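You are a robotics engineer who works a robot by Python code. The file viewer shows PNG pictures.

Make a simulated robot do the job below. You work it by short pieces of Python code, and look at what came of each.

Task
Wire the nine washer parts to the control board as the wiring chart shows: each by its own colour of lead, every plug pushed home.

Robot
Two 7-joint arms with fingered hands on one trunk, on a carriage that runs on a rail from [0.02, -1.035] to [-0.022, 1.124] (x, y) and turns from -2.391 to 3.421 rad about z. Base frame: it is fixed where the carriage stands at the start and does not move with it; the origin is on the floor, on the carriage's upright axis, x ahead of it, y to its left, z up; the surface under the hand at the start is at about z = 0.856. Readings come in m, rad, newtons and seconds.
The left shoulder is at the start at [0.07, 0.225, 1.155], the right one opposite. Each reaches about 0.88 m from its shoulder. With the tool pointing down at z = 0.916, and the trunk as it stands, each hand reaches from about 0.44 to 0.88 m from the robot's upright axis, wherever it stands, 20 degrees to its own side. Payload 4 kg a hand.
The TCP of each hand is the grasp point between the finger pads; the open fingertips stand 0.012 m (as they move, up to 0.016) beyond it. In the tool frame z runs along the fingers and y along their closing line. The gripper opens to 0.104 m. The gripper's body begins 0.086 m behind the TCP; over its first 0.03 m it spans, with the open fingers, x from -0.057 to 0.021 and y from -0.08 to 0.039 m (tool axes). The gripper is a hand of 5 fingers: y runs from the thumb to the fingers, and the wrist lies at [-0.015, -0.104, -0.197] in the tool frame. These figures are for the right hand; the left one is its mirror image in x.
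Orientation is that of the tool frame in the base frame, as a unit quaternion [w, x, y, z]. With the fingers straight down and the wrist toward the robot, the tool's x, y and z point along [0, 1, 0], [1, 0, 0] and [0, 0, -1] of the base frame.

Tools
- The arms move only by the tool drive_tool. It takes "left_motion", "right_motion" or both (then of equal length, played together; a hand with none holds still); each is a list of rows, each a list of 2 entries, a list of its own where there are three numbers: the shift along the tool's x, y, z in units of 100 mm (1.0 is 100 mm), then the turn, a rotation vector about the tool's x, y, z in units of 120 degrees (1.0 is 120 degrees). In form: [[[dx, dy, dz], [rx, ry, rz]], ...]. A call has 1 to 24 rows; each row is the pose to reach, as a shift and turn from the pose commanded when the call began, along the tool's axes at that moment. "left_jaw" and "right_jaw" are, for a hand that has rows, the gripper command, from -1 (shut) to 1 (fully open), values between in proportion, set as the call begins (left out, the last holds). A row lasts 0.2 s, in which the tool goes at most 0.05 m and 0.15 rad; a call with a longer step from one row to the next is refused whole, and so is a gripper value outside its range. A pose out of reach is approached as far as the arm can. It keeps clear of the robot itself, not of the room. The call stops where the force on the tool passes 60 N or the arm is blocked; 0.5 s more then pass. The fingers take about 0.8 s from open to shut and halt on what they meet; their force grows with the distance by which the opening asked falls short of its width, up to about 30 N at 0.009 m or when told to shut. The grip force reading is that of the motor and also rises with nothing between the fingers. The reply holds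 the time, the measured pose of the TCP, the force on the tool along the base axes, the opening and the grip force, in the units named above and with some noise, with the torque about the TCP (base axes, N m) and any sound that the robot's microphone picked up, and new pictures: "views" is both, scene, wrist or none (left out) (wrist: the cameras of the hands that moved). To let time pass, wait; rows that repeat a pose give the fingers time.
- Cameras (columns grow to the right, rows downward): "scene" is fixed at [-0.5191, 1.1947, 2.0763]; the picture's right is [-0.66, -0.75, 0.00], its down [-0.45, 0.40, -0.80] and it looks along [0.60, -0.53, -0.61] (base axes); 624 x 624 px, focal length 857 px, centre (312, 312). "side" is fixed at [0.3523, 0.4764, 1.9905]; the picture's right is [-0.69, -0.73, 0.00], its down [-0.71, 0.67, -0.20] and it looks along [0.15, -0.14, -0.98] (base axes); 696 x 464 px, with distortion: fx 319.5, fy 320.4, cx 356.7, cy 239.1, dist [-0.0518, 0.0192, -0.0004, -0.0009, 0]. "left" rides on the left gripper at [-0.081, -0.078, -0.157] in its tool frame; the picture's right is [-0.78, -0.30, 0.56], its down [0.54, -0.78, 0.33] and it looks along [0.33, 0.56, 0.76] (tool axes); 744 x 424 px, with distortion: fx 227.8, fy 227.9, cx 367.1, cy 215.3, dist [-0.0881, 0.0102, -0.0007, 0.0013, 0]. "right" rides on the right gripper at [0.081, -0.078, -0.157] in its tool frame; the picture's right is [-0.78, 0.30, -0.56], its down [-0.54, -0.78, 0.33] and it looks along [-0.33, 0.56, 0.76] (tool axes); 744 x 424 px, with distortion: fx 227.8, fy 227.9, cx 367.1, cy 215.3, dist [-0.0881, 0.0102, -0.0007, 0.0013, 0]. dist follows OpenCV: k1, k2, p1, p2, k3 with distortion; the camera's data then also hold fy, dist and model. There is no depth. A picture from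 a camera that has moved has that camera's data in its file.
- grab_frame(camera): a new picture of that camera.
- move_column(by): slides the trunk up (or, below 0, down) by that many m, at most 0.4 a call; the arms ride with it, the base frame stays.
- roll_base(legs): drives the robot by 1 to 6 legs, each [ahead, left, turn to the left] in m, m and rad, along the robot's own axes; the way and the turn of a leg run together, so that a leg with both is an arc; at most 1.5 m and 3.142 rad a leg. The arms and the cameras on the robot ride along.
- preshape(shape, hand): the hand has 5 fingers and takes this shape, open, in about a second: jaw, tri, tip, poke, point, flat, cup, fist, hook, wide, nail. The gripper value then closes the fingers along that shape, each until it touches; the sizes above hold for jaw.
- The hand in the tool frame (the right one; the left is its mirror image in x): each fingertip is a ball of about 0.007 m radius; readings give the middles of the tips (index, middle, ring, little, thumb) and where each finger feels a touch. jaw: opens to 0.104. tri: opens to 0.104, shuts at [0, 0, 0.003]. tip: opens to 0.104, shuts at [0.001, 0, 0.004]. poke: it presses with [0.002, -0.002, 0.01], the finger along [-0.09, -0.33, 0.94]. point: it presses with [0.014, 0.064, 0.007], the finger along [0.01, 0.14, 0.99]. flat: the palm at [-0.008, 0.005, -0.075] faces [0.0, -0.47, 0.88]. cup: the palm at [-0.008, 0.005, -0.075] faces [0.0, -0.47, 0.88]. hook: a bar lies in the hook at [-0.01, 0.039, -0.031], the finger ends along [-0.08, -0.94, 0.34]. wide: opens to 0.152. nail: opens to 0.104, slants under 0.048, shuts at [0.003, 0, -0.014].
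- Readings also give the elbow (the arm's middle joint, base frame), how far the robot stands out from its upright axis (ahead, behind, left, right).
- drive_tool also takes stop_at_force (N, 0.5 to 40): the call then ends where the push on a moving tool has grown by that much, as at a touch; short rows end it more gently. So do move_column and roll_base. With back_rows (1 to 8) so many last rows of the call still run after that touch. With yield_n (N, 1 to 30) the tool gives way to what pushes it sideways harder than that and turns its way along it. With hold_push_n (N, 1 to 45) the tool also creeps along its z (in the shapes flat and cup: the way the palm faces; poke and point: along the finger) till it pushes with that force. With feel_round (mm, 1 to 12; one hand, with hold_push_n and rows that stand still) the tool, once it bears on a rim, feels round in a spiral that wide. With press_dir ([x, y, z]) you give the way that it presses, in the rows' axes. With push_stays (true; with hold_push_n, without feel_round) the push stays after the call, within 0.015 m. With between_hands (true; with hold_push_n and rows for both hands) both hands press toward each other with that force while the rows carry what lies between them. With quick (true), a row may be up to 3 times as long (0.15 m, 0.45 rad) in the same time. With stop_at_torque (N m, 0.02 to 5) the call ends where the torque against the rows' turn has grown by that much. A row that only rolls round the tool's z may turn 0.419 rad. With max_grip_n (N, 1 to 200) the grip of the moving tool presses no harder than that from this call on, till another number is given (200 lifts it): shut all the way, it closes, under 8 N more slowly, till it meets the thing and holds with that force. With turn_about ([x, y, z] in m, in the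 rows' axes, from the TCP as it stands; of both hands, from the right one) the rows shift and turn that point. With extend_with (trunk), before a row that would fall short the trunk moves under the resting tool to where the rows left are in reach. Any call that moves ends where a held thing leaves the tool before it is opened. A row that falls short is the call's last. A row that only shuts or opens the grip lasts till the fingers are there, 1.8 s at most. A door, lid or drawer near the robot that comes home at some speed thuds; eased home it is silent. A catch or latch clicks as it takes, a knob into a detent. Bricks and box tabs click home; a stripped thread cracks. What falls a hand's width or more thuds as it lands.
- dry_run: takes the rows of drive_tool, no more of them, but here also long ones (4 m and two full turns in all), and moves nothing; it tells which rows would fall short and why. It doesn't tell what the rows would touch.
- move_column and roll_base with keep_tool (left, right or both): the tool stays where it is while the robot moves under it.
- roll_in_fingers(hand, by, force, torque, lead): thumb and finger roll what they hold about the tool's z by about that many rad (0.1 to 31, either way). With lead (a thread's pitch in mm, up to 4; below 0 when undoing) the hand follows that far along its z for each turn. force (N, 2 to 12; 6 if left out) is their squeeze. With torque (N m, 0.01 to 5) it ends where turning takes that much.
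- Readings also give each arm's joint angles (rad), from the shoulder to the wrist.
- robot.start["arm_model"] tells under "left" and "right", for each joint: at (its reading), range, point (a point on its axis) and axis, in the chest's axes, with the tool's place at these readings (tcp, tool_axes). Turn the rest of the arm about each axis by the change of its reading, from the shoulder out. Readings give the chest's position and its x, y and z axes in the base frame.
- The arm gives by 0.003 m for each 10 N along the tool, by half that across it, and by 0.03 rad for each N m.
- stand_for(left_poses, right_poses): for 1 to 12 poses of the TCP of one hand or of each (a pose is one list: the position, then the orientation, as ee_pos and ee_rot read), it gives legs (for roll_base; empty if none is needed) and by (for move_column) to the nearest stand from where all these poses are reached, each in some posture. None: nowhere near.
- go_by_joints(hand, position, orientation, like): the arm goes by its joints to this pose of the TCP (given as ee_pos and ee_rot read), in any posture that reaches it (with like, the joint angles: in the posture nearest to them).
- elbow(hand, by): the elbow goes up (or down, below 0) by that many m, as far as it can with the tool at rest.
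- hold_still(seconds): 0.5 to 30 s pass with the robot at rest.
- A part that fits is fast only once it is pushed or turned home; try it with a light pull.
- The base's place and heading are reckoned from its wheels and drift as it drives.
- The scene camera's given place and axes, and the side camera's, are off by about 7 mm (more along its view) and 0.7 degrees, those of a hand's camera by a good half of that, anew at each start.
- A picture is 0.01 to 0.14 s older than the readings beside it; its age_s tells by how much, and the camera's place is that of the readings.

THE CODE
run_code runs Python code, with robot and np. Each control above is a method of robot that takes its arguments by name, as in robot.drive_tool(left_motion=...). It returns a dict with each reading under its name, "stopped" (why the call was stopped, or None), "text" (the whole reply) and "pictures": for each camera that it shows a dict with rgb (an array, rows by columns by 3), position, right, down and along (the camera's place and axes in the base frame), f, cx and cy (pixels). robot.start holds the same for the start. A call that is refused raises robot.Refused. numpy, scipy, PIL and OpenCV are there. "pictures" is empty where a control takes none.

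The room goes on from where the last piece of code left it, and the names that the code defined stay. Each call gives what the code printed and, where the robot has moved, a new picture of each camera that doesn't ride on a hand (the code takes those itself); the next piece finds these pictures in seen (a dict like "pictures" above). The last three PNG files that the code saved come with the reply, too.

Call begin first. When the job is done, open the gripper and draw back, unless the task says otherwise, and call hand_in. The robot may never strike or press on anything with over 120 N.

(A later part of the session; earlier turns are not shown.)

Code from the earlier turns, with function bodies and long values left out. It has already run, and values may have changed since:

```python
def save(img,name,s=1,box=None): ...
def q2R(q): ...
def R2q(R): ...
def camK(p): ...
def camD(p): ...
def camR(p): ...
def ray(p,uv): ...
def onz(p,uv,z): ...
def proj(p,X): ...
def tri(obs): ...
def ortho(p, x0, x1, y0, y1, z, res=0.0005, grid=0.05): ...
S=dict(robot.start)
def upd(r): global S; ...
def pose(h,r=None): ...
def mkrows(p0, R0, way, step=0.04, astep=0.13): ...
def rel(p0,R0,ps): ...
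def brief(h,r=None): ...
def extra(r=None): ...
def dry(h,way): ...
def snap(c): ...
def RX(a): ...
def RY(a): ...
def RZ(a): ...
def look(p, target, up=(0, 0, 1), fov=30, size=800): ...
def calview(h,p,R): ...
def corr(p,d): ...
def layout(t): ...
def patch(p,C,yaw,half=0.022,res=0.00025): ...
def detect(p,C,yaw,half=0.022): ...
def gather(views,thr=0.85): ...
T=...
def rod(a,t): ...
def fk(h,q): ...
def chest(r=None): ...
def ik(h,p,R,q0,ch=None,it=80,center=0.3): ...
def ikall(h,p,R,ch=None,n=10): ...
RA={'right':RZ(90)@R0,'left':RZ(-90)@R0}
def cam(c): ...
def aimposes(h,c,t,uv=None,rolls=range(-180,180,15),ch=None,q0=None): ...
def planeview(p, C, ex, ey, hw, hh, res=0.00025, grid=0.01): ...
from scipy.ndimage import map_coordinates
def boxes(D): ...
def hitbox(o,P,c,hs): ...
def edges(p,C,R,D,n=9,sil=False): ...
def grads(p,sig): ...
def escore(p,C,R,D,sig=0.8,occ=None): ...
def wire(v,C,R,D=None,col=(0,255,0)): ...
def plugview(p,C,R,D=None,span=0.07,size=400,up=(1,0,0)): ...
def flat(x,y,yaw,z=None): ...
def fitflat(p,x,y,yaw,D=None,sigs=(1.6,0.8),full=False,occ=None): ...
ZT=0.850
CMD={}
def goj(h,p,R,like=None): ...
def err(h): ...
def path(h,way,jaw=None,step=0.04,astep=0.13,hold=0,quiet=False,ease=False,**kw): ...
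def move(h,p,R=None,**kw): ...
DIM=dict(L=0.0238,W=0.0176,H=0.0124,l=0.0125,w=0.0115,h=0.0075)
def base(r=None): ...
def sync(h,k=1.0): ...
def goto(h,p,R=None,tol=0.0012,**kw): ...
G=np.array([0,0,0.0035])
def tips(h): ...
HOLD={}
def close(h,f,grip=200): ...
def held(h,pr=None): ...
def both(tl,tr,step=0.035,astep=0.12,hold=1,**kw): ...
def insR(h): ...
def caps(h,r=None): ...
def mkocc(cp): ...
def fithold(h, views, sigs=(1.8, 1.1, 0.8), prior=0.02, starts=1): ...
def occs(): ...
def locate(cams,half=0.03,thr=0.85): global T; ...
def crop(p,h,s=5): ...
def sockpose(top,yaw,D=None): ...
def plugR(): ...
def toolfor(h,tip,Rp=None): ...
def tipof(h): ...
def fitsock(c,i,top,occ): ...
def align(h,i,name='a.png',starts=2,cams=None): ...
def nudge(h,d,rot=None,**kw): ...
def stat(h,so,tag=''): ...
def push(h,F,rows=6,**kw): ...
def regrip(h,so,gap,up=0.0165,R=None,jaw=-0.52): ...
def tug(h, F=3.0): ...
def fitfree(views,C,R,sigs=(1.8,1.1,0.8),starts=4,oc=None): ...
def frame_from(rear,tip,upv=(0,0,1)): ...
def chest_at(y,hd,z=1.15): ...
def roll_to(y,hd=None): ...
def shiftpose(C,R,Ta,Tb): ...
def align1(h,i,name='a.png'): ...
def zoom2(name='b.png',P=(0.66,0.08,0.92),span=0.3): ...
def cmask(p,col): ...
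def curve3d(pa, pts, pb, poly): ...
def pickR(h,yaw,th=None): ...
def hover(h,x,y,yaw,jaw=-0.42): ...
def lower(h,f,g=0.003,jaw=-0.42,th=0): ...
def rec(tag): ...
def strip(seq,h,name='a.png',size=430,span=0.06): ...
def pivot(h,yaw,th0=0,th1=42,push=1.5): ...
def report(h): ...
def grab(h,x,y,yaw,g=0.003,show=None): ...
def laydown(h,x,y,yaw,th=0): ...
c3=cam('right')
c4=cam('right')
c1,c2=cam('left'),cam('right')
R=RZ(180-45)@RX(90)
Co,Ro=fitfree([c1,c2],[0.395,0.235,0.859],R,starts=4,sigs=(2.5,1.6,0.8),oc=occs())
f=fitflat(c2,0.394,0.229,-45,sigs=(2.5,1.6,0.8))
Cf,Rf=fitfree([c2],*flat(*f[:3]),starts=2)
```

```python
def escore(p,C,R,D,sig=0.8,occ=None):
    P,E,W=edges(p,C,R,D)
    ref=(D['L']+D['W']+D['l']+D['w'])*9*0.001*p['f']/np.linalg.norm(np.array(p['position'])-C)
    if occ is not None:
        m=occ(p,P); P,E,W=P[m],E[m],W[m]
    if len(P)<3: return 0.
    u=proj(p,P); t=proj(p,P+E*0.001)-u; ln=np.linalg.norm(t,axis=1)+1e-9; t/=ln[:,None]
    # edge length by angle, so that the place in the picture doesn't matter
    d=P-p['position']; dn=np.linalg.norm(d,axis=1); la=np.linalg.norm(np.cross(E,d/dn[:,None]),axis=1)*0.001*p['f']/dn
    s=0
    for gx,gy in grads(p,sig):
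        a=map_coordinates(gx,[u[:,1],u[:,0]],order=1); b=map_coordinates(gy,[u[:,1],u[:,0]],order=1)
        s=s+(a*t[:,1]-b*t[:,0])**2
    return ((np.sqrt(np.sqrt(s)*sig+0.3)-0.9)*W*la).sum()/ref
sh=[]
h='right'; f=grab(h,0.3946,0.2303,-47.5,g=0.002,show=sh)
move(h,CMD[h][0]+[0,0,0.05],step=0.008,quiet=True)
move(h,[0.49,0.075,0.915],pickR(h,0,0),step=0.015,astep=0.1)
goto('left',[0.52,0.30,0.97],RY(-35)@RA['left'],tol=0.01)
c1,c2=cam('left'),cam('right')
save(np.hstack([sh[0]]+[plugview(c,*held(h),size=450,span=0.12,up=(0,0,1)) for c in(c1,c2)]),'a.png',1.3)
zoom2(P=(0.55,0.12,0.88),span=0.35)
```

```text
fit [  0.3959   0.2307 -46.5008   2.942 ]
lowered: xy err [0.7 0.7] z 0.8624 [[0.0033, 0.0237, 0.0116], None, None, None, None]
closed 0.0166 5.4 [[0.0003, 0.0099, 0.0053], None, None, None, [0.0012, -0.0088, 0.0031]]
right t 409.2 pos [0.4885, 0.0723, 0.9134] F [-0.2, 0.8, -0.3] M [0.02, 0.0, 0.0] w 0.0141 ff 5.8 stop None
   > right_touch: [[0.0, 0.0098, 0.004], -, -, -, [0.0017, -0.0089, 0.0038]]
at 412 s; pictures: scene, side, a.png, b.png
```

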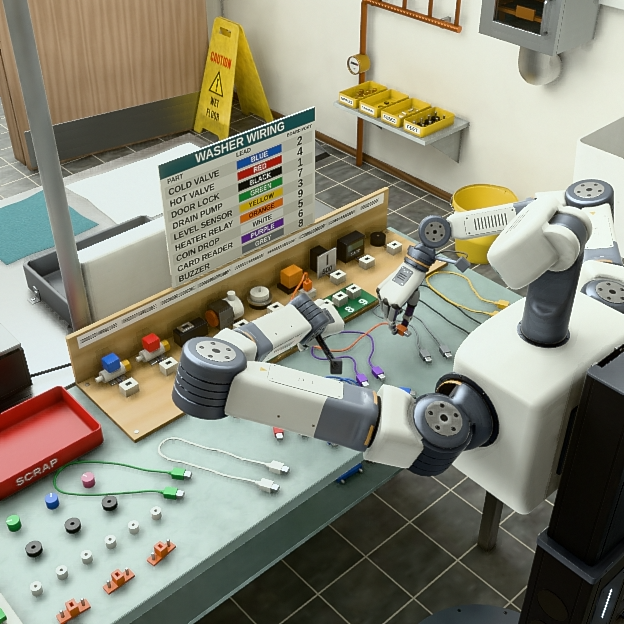

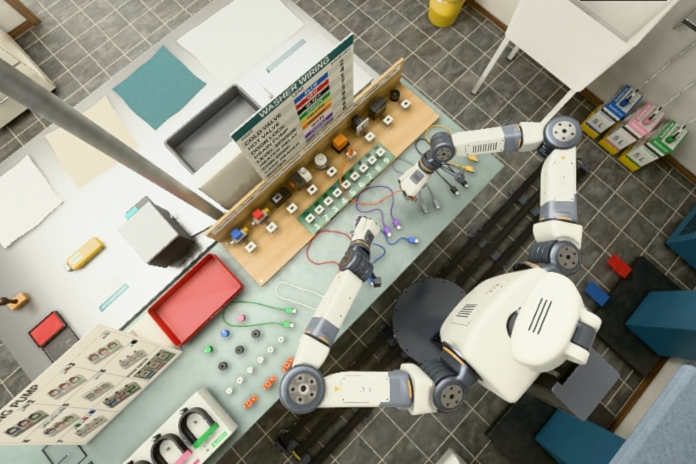

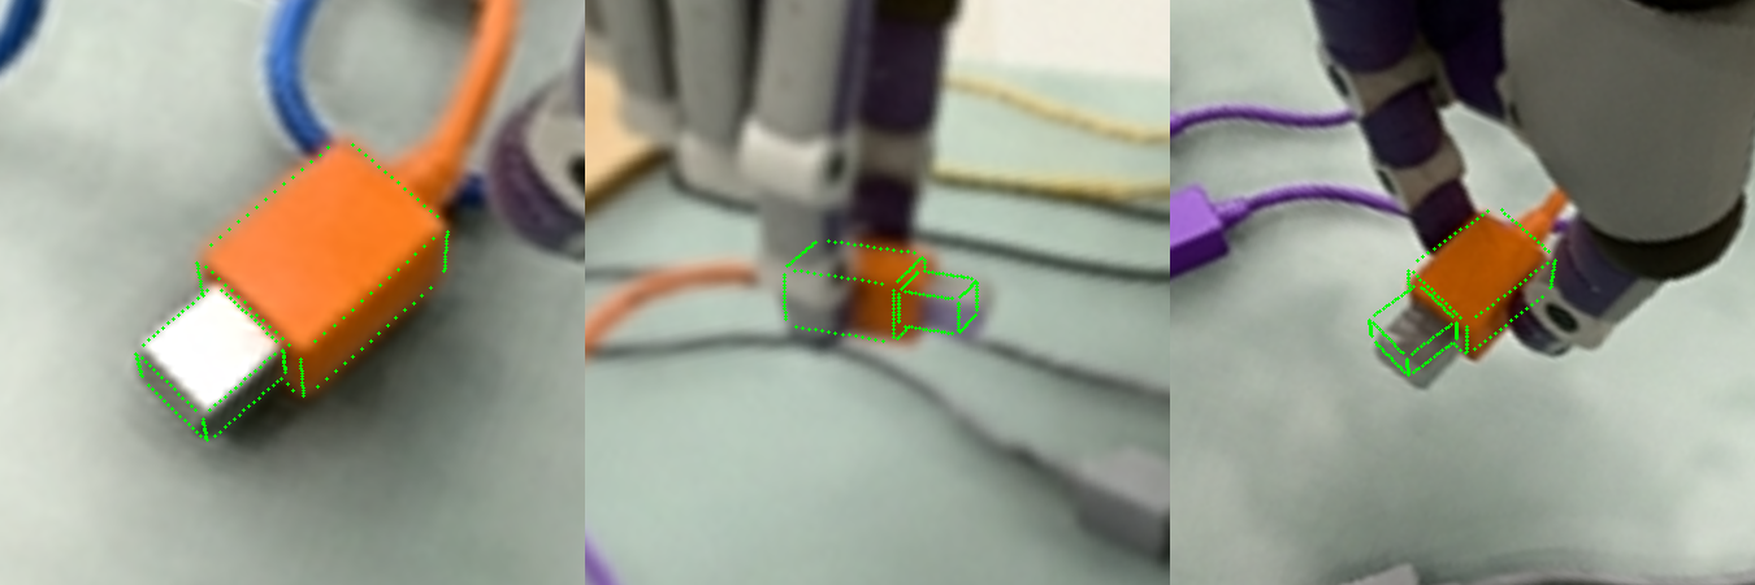

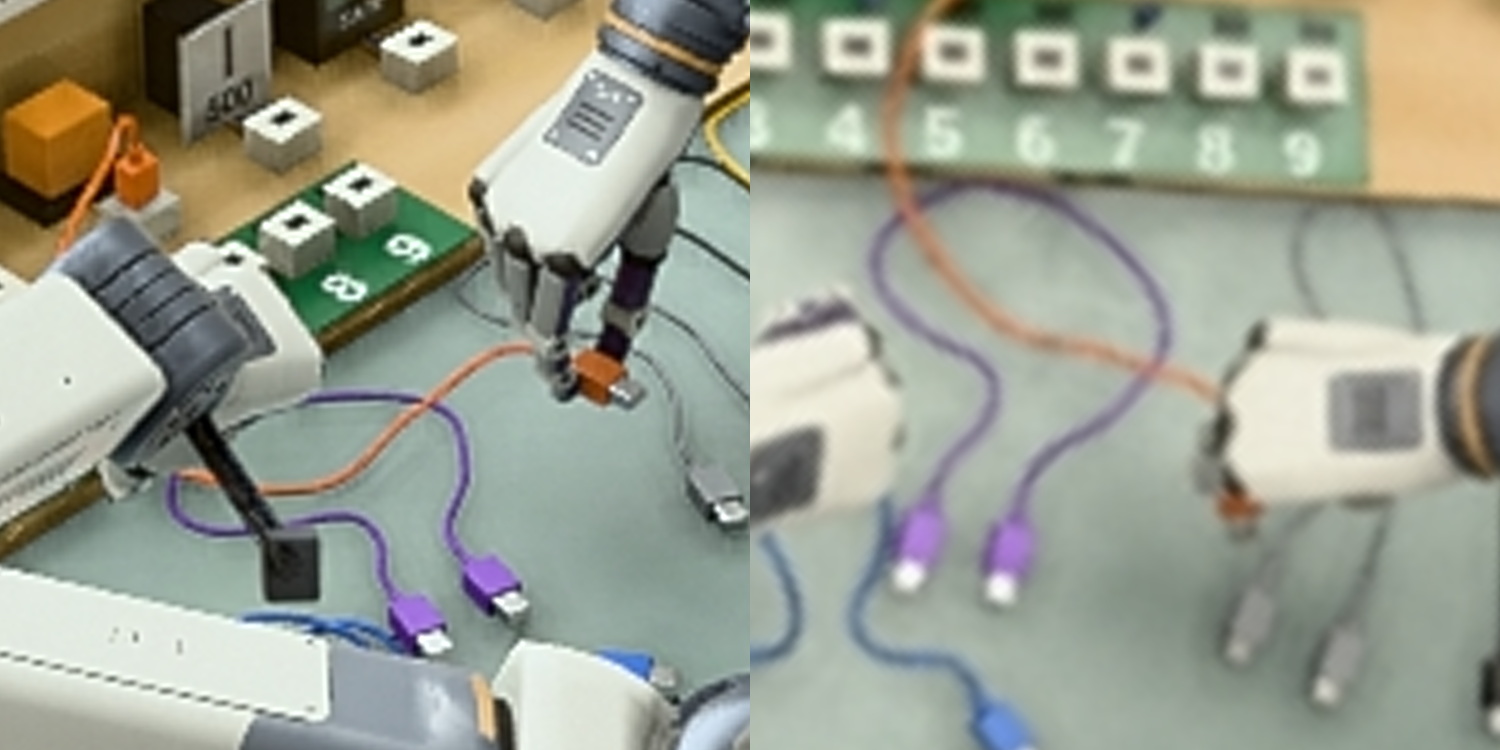

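```python
def setpivot(h,yaw,th=42,touch=True):
    if touch:
        p=CMD[h][0].copy(); p[2]=ZT+0.02; move(h,p,step=0.012,quiet=True); p[2]=ZT+0.006
        move(h,p,step=0.002,stop_at_force=2,quiet=True)
    p,R=CMD[h]; g=p+R@G; way=[]
    for t in np.linspace(0,th,8)[1:]:
        Rn=pickR(h,yaw,t); way.append((g+[0,0,0.0015*min(1,t/25)]-Rn@G,Rn))
    path(h,way,astep=0.2,stop_at_force=7,quiet=True)
    if S['stopped']: print('pivot stopped',S['stopped'][:60])
    move(h,CMD[h][0]-[0,0,0.005],step=0.001,stop_at_force=2.5,quiet=True)
    p,R=pose(h); print('pivoted, z',p[2],S.get(h+'_touch'))
    # expected hold: plug nearly flat, pinch 3 mm behind its middle
    Rp=RZ(180+yaw)@RY(-7); t=S.get(h+'_touch'); gm=np.mean([t[0],t[4]],0) if t and t[0] and t[4] else G
    Rrel=R.T@Rp; HOLD[h]=(gm+Rrel@[0.004,0,-0.0015],Rrel)
    move(h,CMD[h][0]+[0,0,0.025],step=0.006,quiet=True); sync(h)
setpivot(h,0)
move(h,[0.56,0.06,0.96],insR(h),step=0.015,astep=0.1,hold=1)
goto('left',[0.56,0.21,0.97],insR('left'),tol=0.01)
c1,c2=cam('left'),cam('right'); oc=occs()
fithold(h,[(c,pose(h),oc) for c in(c1,c2)],starts=3); report(h)
save(np.hstack([plugview(c,*held(h),size=600,span=0.08,up=(0,0,1)) for c in(c1,c2)]),'a.png')
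zoom2(P=(0.62,0.1,0.93),span=0.35)
```

```text
pivoted, z 0.8611 [[0.0011, 0.0113, 0.0035], None, None, None, [-0.0002, -0.0081, 0.0055]]
right t 423.7 pos [0.5591, 0.0617, 0.962] F [1.1, 0.1, -0.4] M [-0.01, 0.03, 0.0] w 0.0115 ff 6.0 stop None
   > right_touch: [[0.0006, 0.0106, 0.004], -, -, -, [0.0013, -0.0076, 0.0036]]
right moved mm [1.2 1.6 2.8] deg [  2.  -15.    0.1] score 3.87
right angle to tool z 70.2 contacts in plug frame [[-5.4, -10.6, 0.3], [-6.0, 6.7, 1.5]] ff 5.9
at 425 s; pictures: scene, side, a.png, b.png
```

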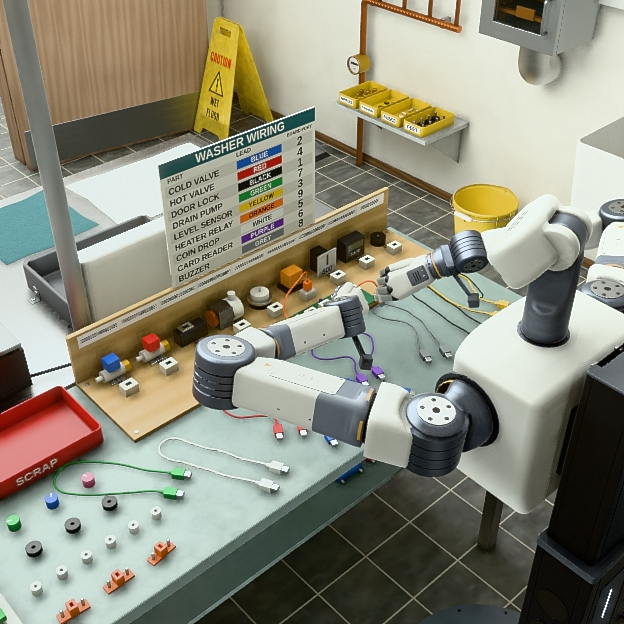

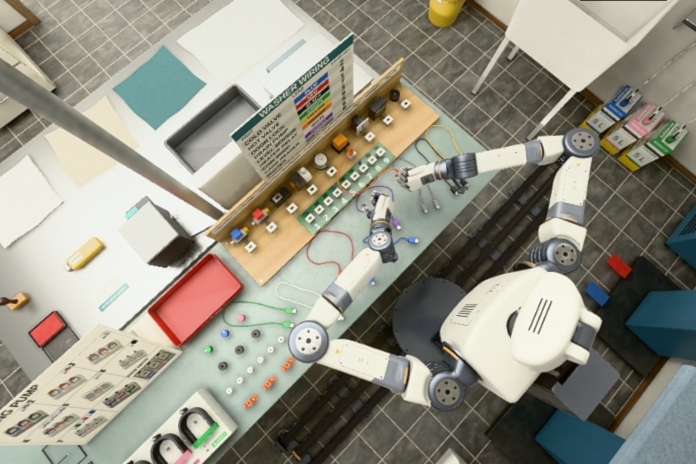

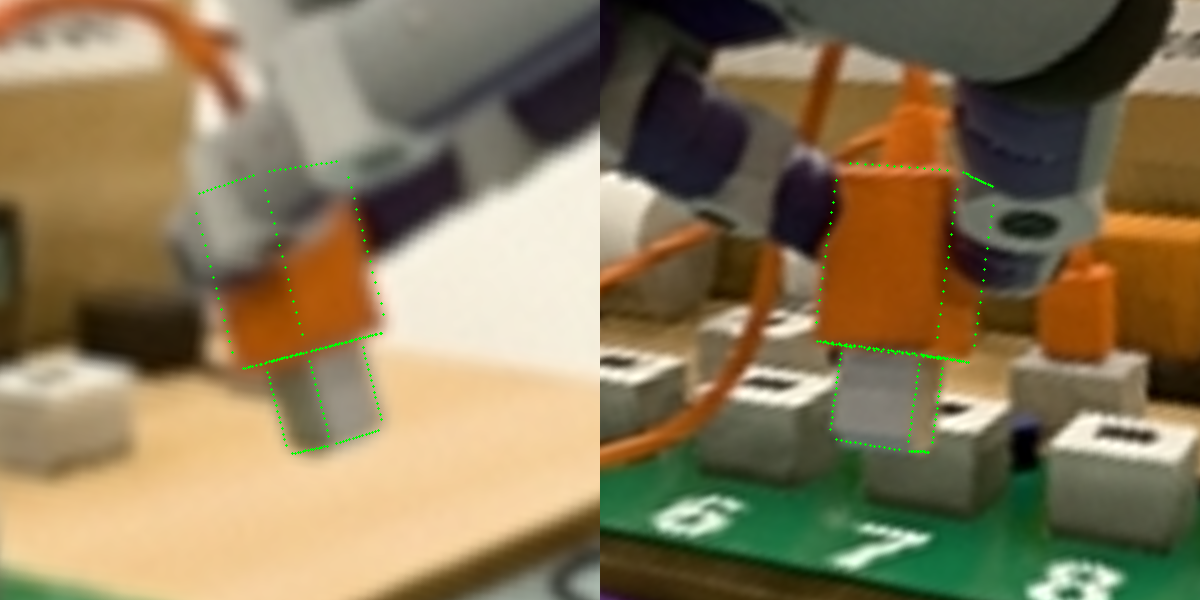

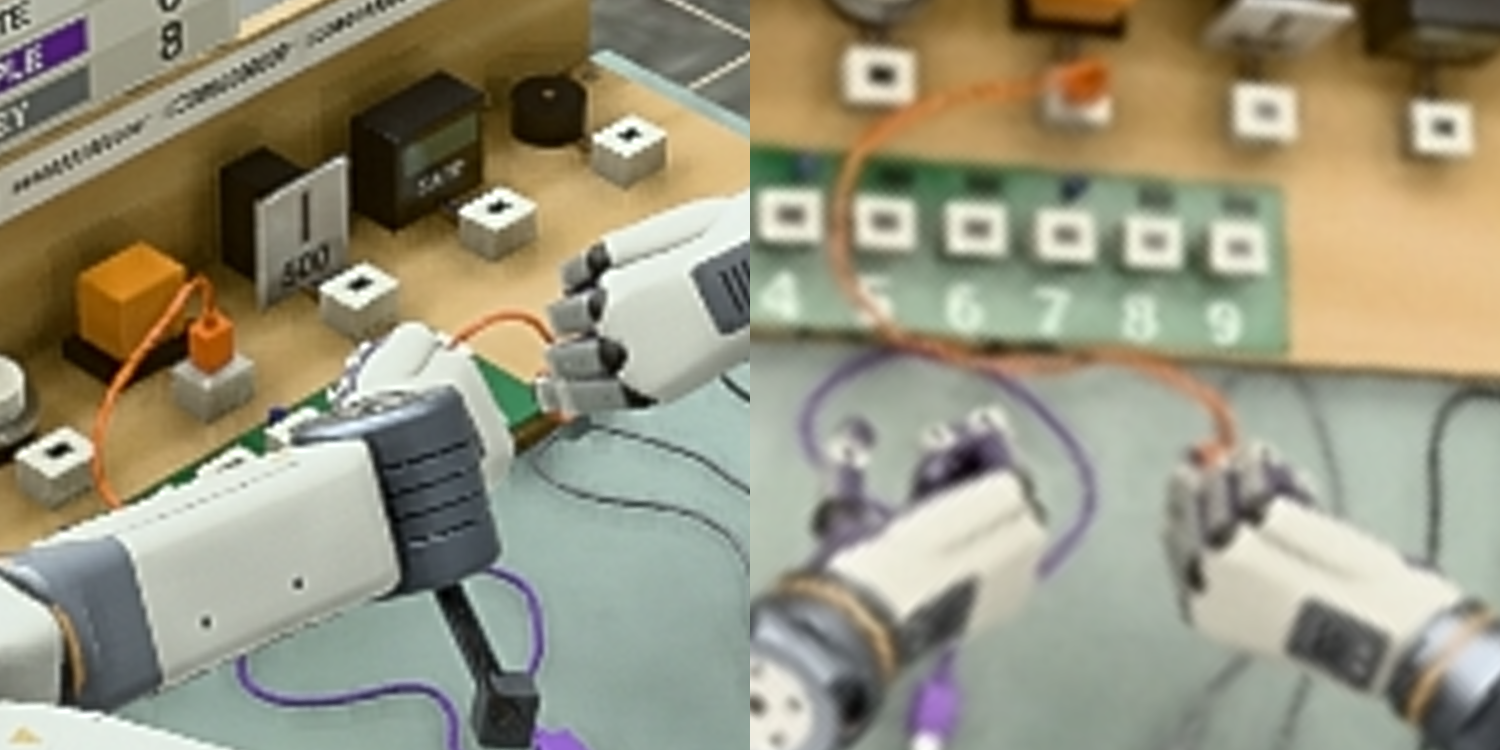

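```python
both(([0.50,0.30,1.03],insR('left')),([0.64,0.02,1.05],insR('right')),step=0.025)
move(h,[0.74,0.0,1.13],step=0.02,hold=1)
c1=cam('left')
save(look(c1,[0.73,0.1,1.0],fov=50)['rgb'],'a.png')
zoom2(P=(0.72,0.1,1.0),span=0.4)
```

```text
left t 427.5 pos [0.5019, 0.3003, 1.0327] F [0.6, 0.6, -0.8] M [0.02, -0.02, -0.02] w 0.0309 ff 0.0 stop None
right t 427.5 pos [0.6396, 0.0214, 1.049] F [-0.3, 0.4, 0.4] M [-0.03, 0.01, 0.01] w 0.0115 ff 6.1 stop None
   > right_touch: [[-0.0007, 0.0111, 0.0036], -, -, -, [0.0004, -0.0073, 0.0032]]
right t 429.6 pos [0.7402, 0.0029, 1.1315] F [0.4, -0.5, 0.1] M [-0.01, -0.04, -0.05] w 0.0116 ff 5.7 stop None
   > right_touch: [[-0.0004, 0.0105, 0.0039], -, -, -, [0.0017, -0.0081, 0.0025]]
at 430 s; pictures: scene, side, a.png, b.png
```

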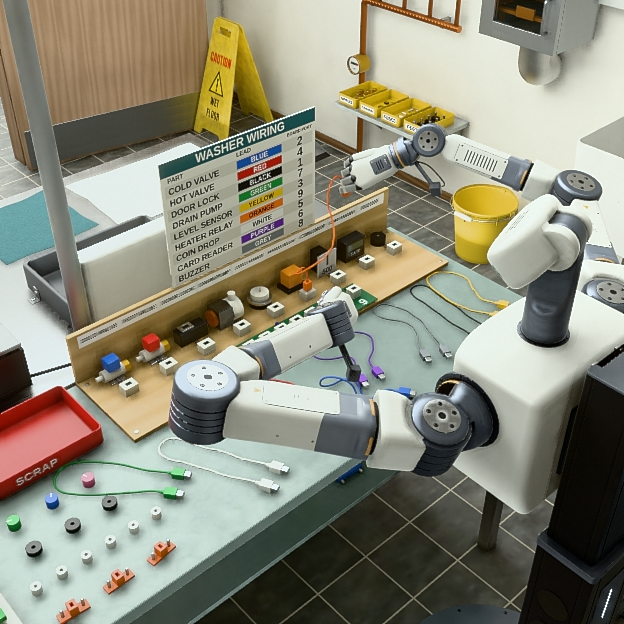

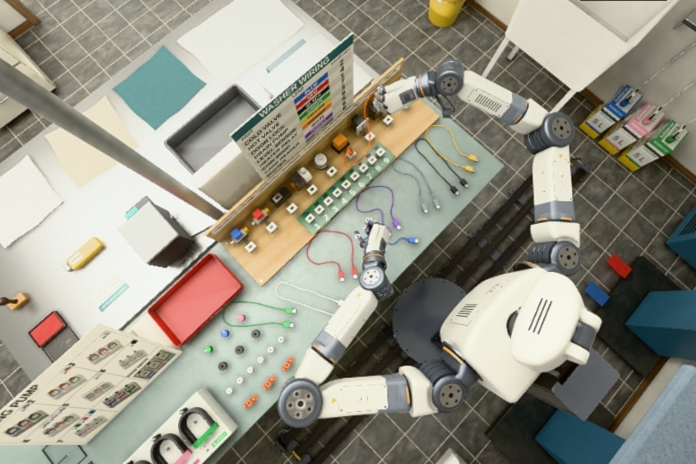

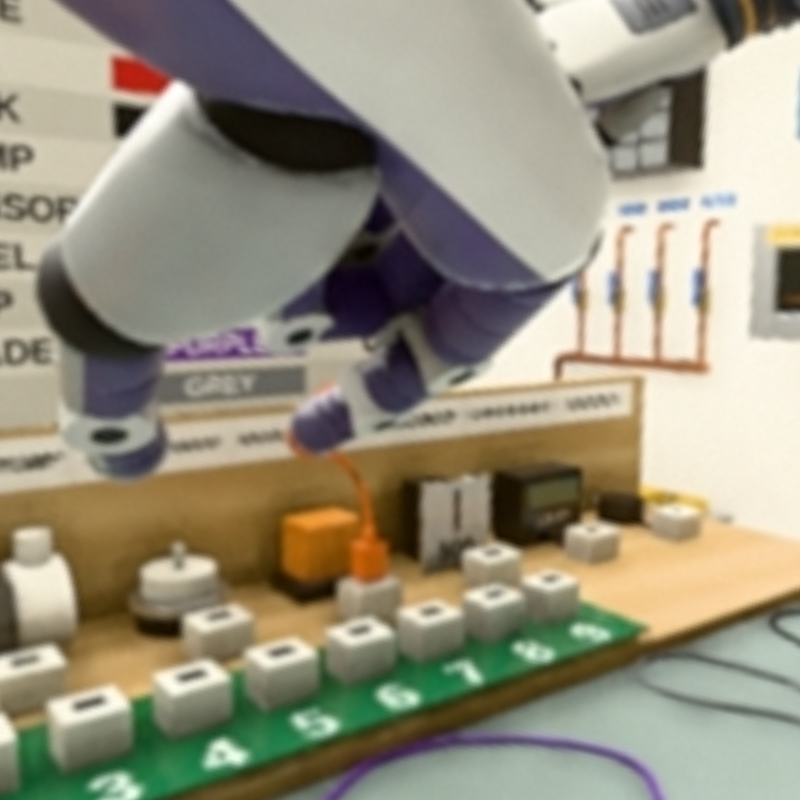

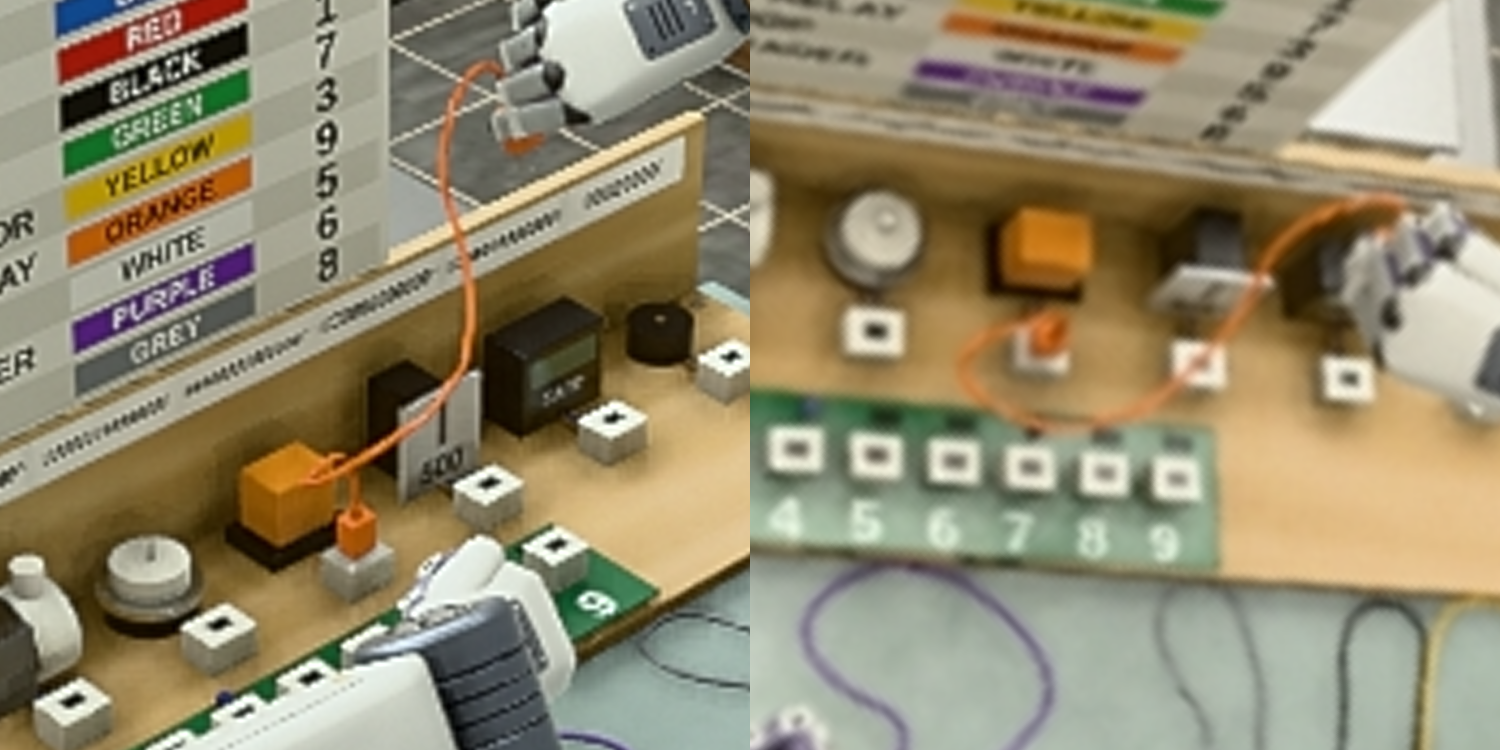

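```python
X=layout(T)
move(h,X[8]+[-0.005,0,0.06],RY(-8)@insR(h),step=0.02,hold=1)
goto('left',[0.62,0.19,0.985],RZ(8)@insR('left'),tol=0.01)
c1,c2=cam('left'),cam('right'); oc=occs(); locate([c1,c2],half=0.03)
fithold(h,[(c,pose(h),oc) for c in(c1,c2)],starts=4); report(h)
save(np.hstack([plugview(c,*held(h),size=700,span=0.14,up=(0,0,1)) for c in(c1,c2)]),'a.png')
zoom2(P=(0.7,0.1,0.93),span=0.35)
```

```text
right t 432.3 pos [0.6808, 0.0205, 0.9478] F [-0.4, -0.4, 0.2] M [-0.01, -0.01, -0.03] w 0.0105 ff 5.5 stop None
   > right_touch: [[-0.0003, 0.0104, 0.0042], -, -, -, [0.0007, -0.0064, 0.0034]]
board [0.683  0.202  0.8894 0.0179] [(0, [1, 2, 3, 4, 6, 7, 12], [-0.1, 0.0])]
right moved mm [-2.4 -0.5 -0.7] deg [0.4 2.4 2.7] score 3.12
right angle to tool z 68.0 contacts in plug frame [[-4.0, -10.5, 1.6], [-3.4, 7.3, 2.1]] ff 6.0
at 435 s; pictures: scene, side, a.png, b.png
```

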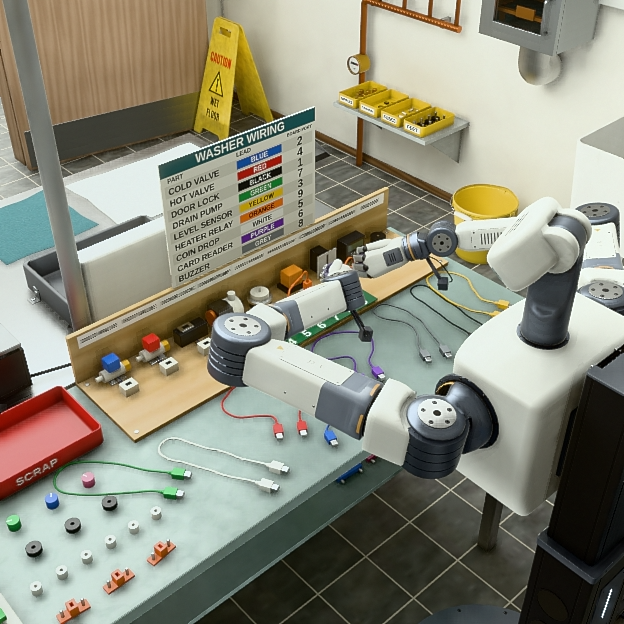

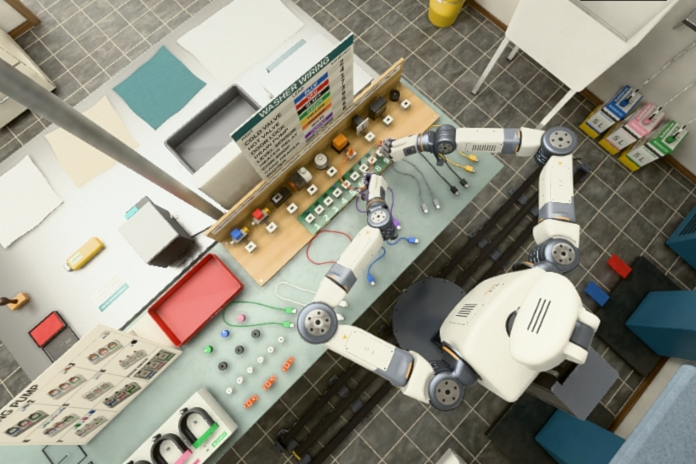

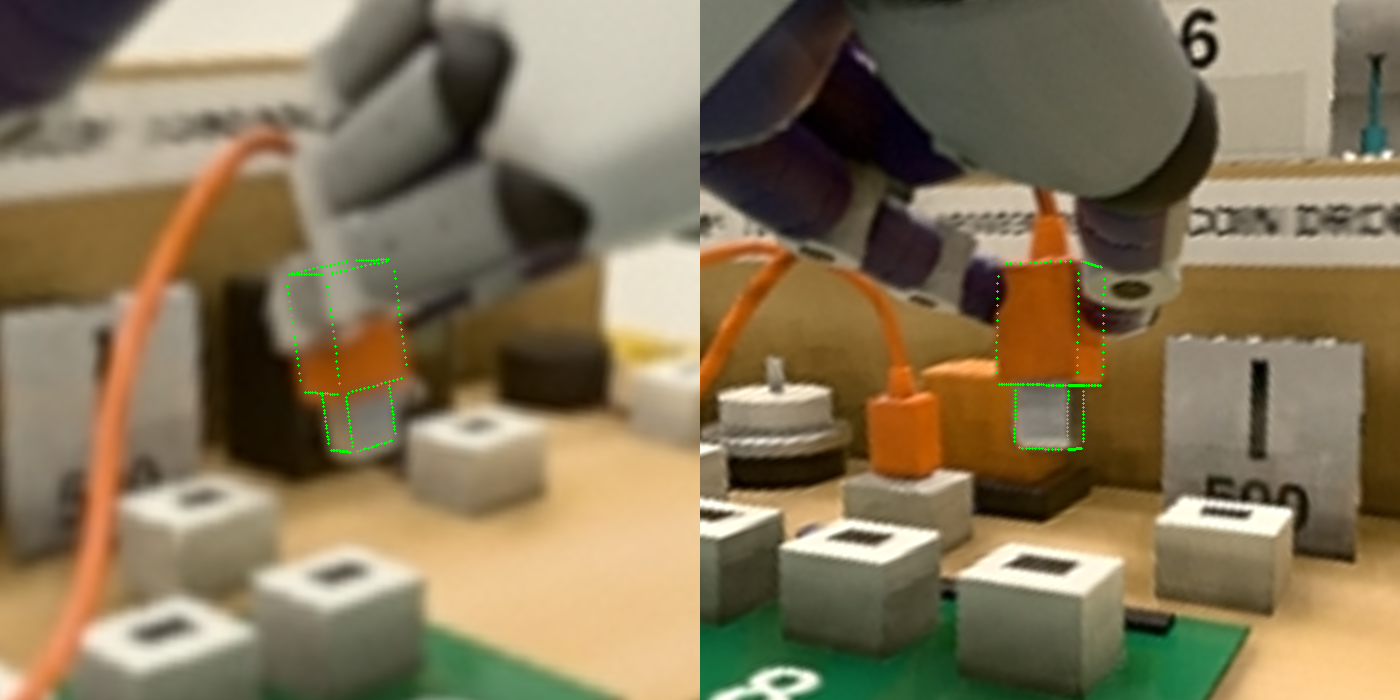

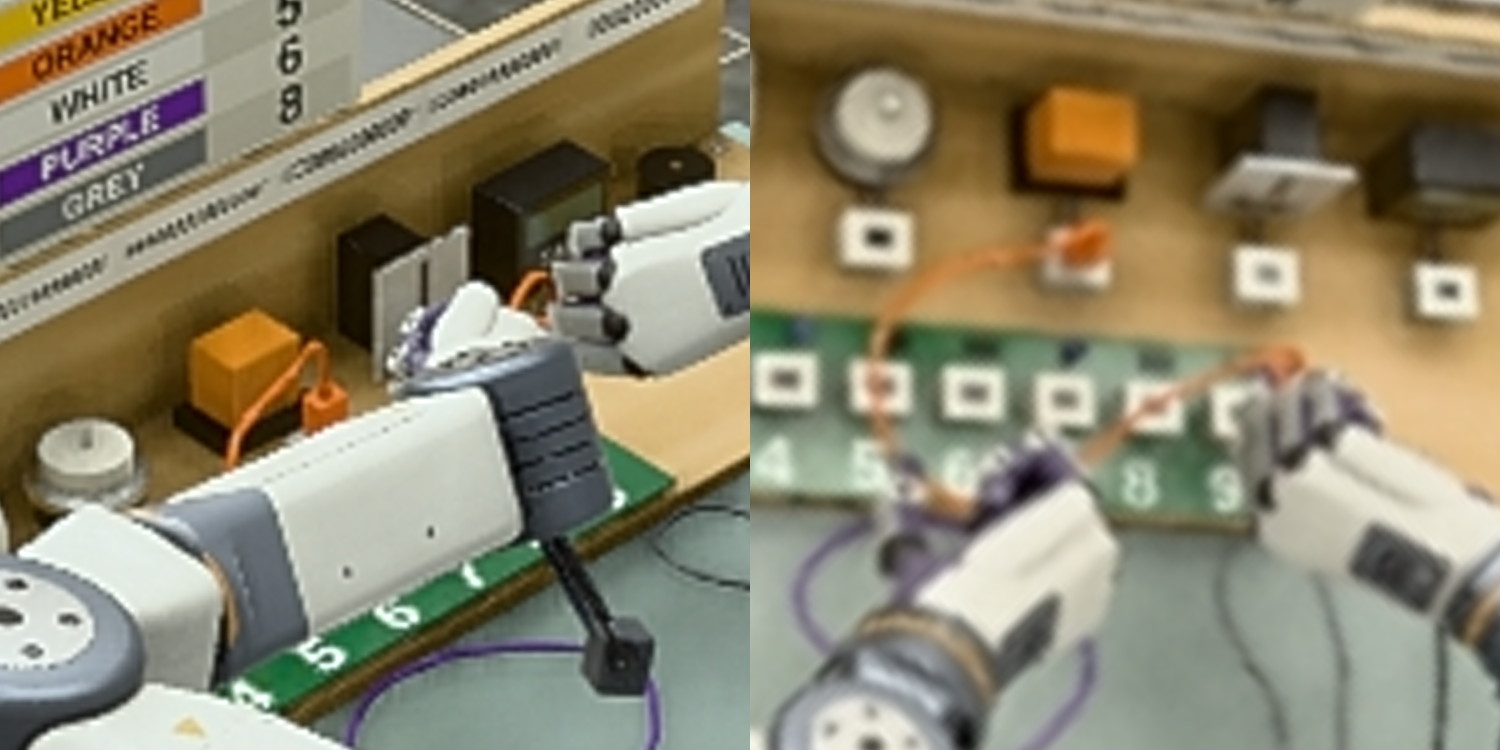

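```python
MAXA=65
def ang(h):
    a=HOLD[h][1][:,0]; return np.degrees(np.arctan2(abs(a[0]),a[2]))
def wantR(h): return RZ(np.degrees(T[3]))@RY(float(np.clip(ang(h)-MAXA,0,5)))@RZ(-np.degrees(T[3]))@plugR()
def over(h,i,dz,**kw):
    p,R=toolfor(h,layout(T)[i]+[0,0,dz],wantR(h)); return goto(h,p,R,**kw)
over(h,8,0.007,step=0.012,astep=0.08); brief(h); print(S[h+'_elbow'],cam(h)['position'])
so=align(h,8)
```

```text
right t 437.8 pos [0.6833, 0.0219, 0.9287] F [0.3, 0.3, 0.0] M [-0.03, -0.01, 0.01] w 0.0104 ff 5.5 stop None
[0.2517, -0.2706, 1.0783] [ 0.5112 -0.0646  0.9157]
socket seen off by [ 0.  -0.1]; socket seen off by [-1.1  0.6]; right moved mm [3.  0.7 0.5] deg [ 0.2 -0.6  0.2] score 3.05
socket-layout [-0.9  0.8  0.5] [0.1 0.2] tip-socket [ 0.4 -0.5  5.7] rot [-0.1  3.2 -0.6]
at 438 s; pictures: scene, side, a.png
```

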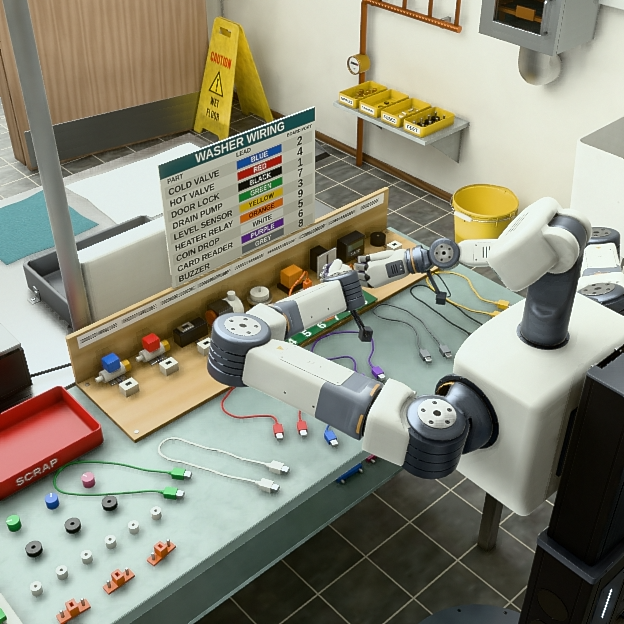

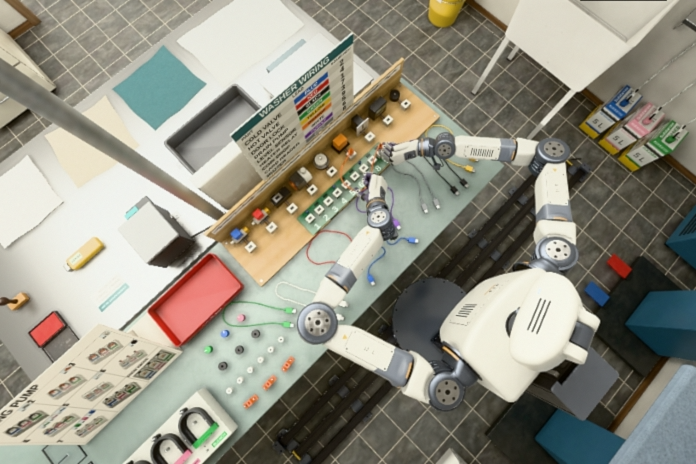

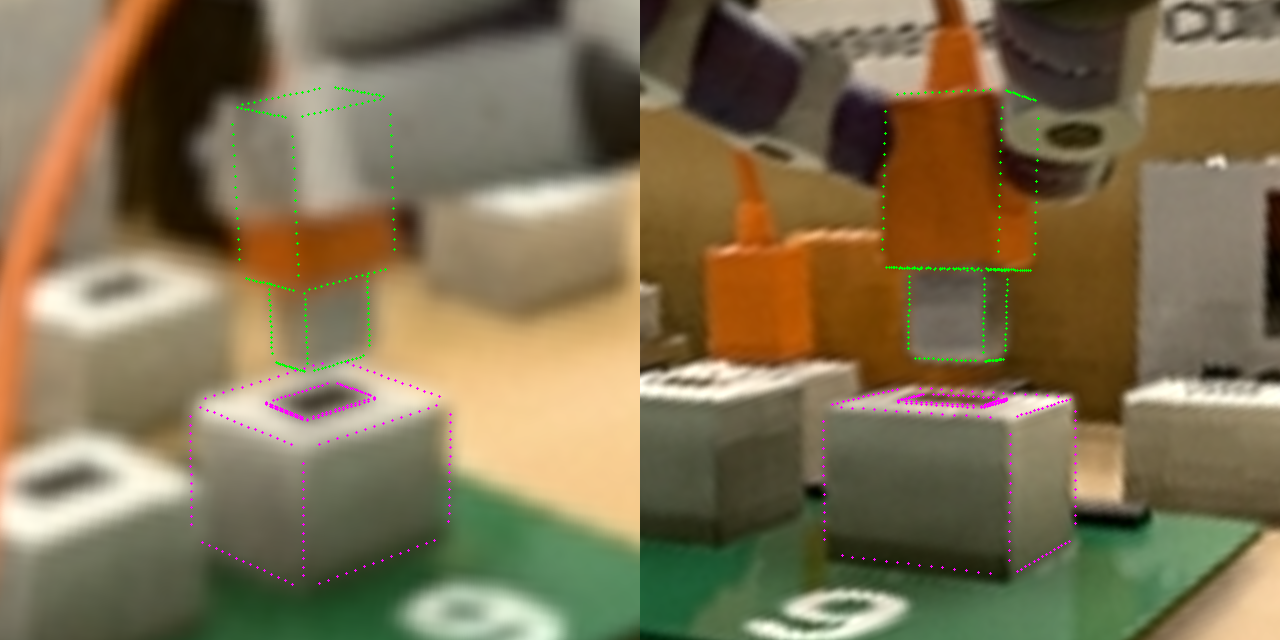

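```python
def enter(h,so,F=3.5):
    d=so-tipof(h)
    nudge(h,[d[0],d[1],0.0025+d[2]],step=0.002,hold=1); stat(h,so,'above')
    d=so-tipof(h)
    nudge(h,[0.5*d[0]-0.0004,0.5*d[1],-0.014],step=0.0015,stop_at_force=F); stat(h,so,'in')
    return (so-tipof(h))[2]
def peek(i,name='a.png',cs=None,span=0.045):
    cs=cs or [cam('left'),cam('right')]; top=layout(T)[i]
    save(np.hstack([look(c,top+[0,0,0.012],(0,0,1),np.degrees(2*np.arctan(span/np.linalg.norm(top-c['position']))),500)['rgb'] for c in cs]),name)
dep=enter(h,so); peek(8)
```

```text
above tip-socket [-0.9  0.1 -0.1] F [-1.4, -1.3, -0.6] w 0.0104 ff 5.9 [[0.0003, 0.0109, 0.0036], None, None, None, [0.0012, -0.0067, 0.0029]] [] 
in tip-socket [-0.7  0.  -6.3] F [0.0, 0.5, 2.3] w 0.0118 ff 5.4 [[0.0013, 0.0095, 0.004], None, None, None, [0.0004, -0.0083, 0.0032]] [] stopped in row 8 (right hand): the force on the tool changed by as much as was asked; the
at 441 s; pictures: scene, side, a.png
```

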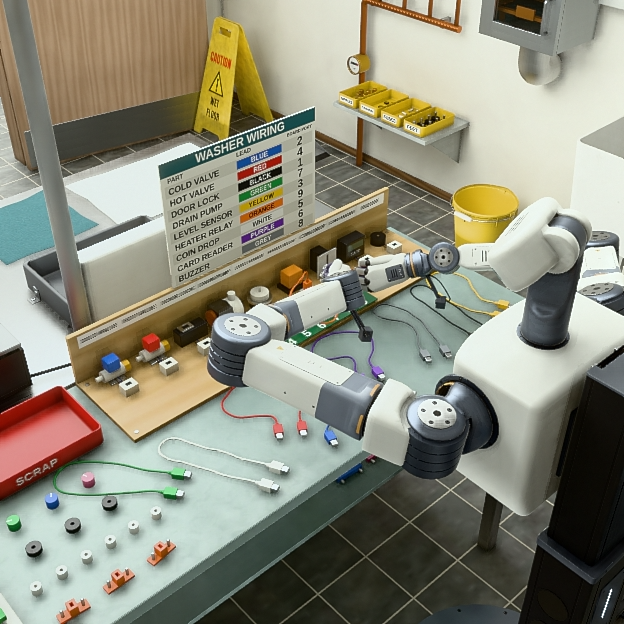

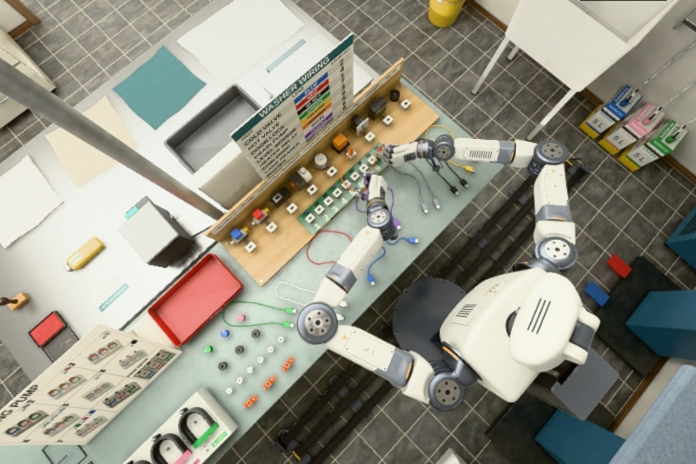

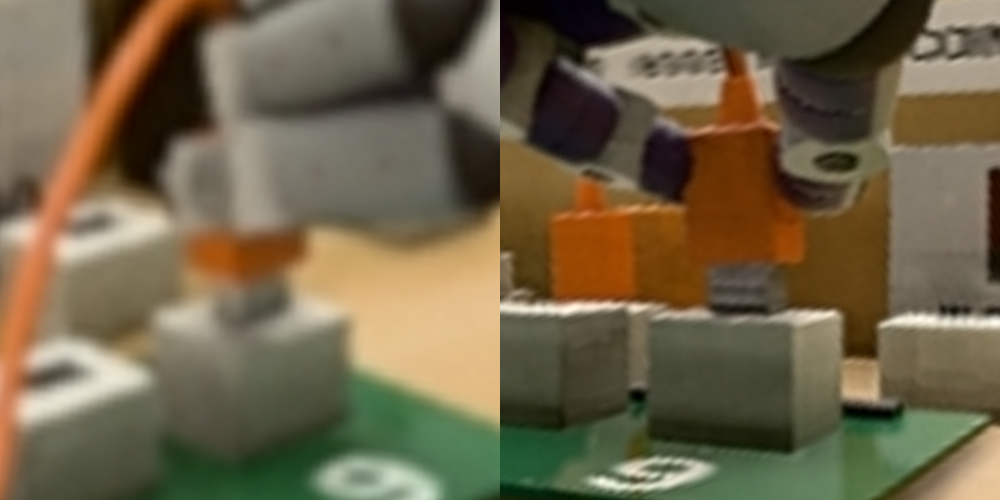

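```python
def heard(): return [l for l in S['text'].split('\n') if l.startswith('heard')]
def home(h,so,Fs=(8,12,15,18),grip=22):
    move(h,CMD[h][0],jaw=-1,hold=1,max_grip_n=grip,quiet=True)
    for F in Fs:
        push(h,F,rows=5); stat(h,so,F)
        if any('snap' in l or 'click' in l for l in heard()): return True
        if S['stopped']: return False
    return False
ok=home(h,so); peek(8); print(cam(h)['position'])
```

```text
8 tip-socket [-2.   0.3 -9.7] F [0.04, 0.6, 3.8] w 0.0114 ff 22.0 [[0.0008, 0.0111, 0.0034], None, None, None, [0.0003, -0.0068, 0.0013]] [] 
12 tip-socket [ -1.6   0.6 -11.7] F [-0.36, 0.84, 8.43] w 0.0109 ff 21.4 [[0.0013, 0.0112, 0.0028], None, None, None, [-0.0014, -0.0069, 0.002]] [] 
15 tip-socket [ -2.    0.3 -11.7] F [-0.34, 0.52, 13.24] w 0.0111 ff 22.9 [[0.0011, 0.0108, 0.004], None, None, None, [-0.0011, -0.0071, 0.0011]] [] 
18 tip-socket [  0.6   0.5 -15.4] F [-0.06, -0.63, 14.23] w 0.011 ff 21.9 [[0.0008, 0.0114, 0.0041], None, None, None, [0.0003, -0.0065, 0.0016]] ['heard: snap'] 
[ 0.5111 -0.065   0.893 ]
at 447 s; pictures: scene, side, a.png
```

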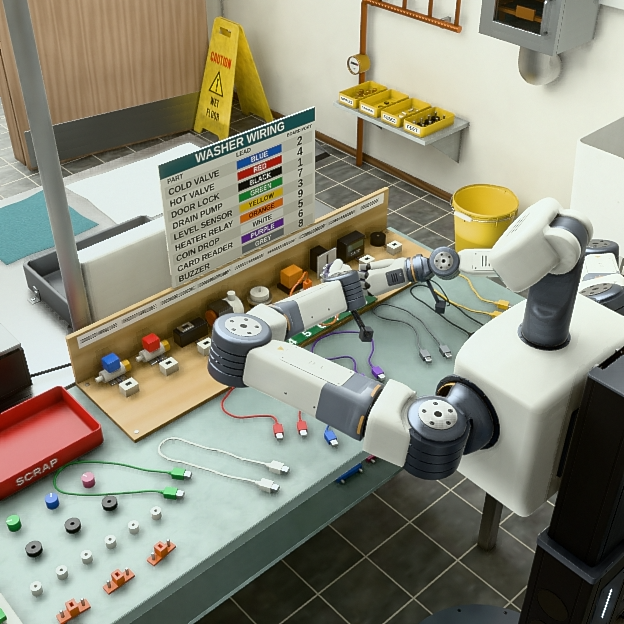

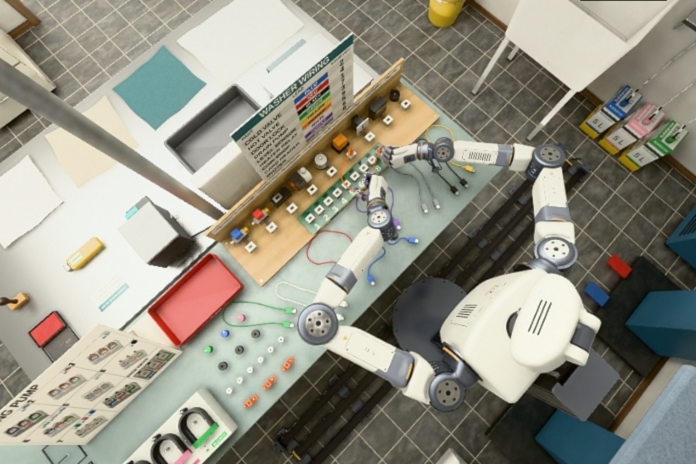

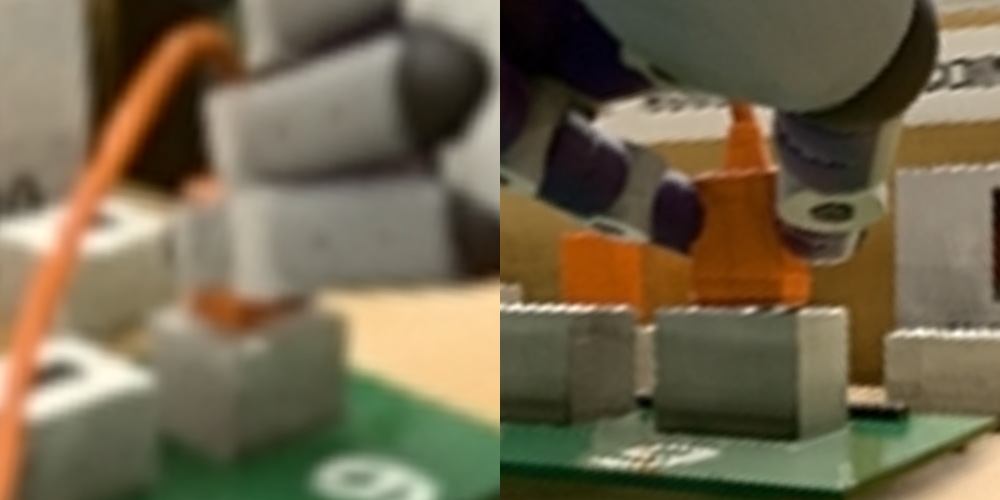

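```python
def tug(h,F=2.5):
    fz=S.get(h+'_mean force',S[h+'_wrist_force'])[2]; z0=None; snd=[]
    for k in range(14):
        CMD[h]=pose(h)
        nudge(h,[0,0,min(0.005,max(0.0012,(fz+F)*0.00045))],hold=2); fz=S[h+'_mean force'][2]; snd+=heard()
        if z0 is None and fz<1.5: z0=pose(h)[0][2]
        if fz<-F: break
    rose=(pose(h)[0][2]-z0)*1000 if z0 else None
    print('tug: force',fz,'rose mm',rose and round(rose,1),snd,'steps',k+1)
    CMD[h]=pose(h); nudge(h,[0,0,-0.0015])
    return fz<-F
def release(h,jaw=-0.5):
    move(h,CMD[h][0],jaw=jaw,hold=2,quiet=True,max_grip_n=6); sync(h)
    move(h,CMD[h][0]+[-0.025,0,0.015],step=0.008,quiet=True); c=cam(h)
    move(h,CMD[h][0]+[-0.08,0,0.03],step=0.02,quiet=True)
    return c
tug(h); c=release(h)
both(([0.52,0.30,1.03],RY(-25)@RA['left']),([0.56,0.0,1.02],RY(-25)@RA['right']))
peek(8,cs=[c]); zoom2(P=(0.7,0.1,0.91),span=0.35)
```

```text
tug: force -5.73 rose mm 2.4 [] steps 5
left t 458.0 pos [0.5192, 0.2986, 1.0295] F [-0.7, 0.0, -0.6] M [-0.01, -0.01, -0.02] w 0.0309 ff 0.1 stop None
right t 458.0 pos [0.5627, -0.0004, 1.0202] F [0.2, 0.1, 0.5] M [0.01, -0.01, -0.01] w 0.0288 ff 0.1 stop None
at 458 s; pictures: scene, side, a.png, b.png
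```

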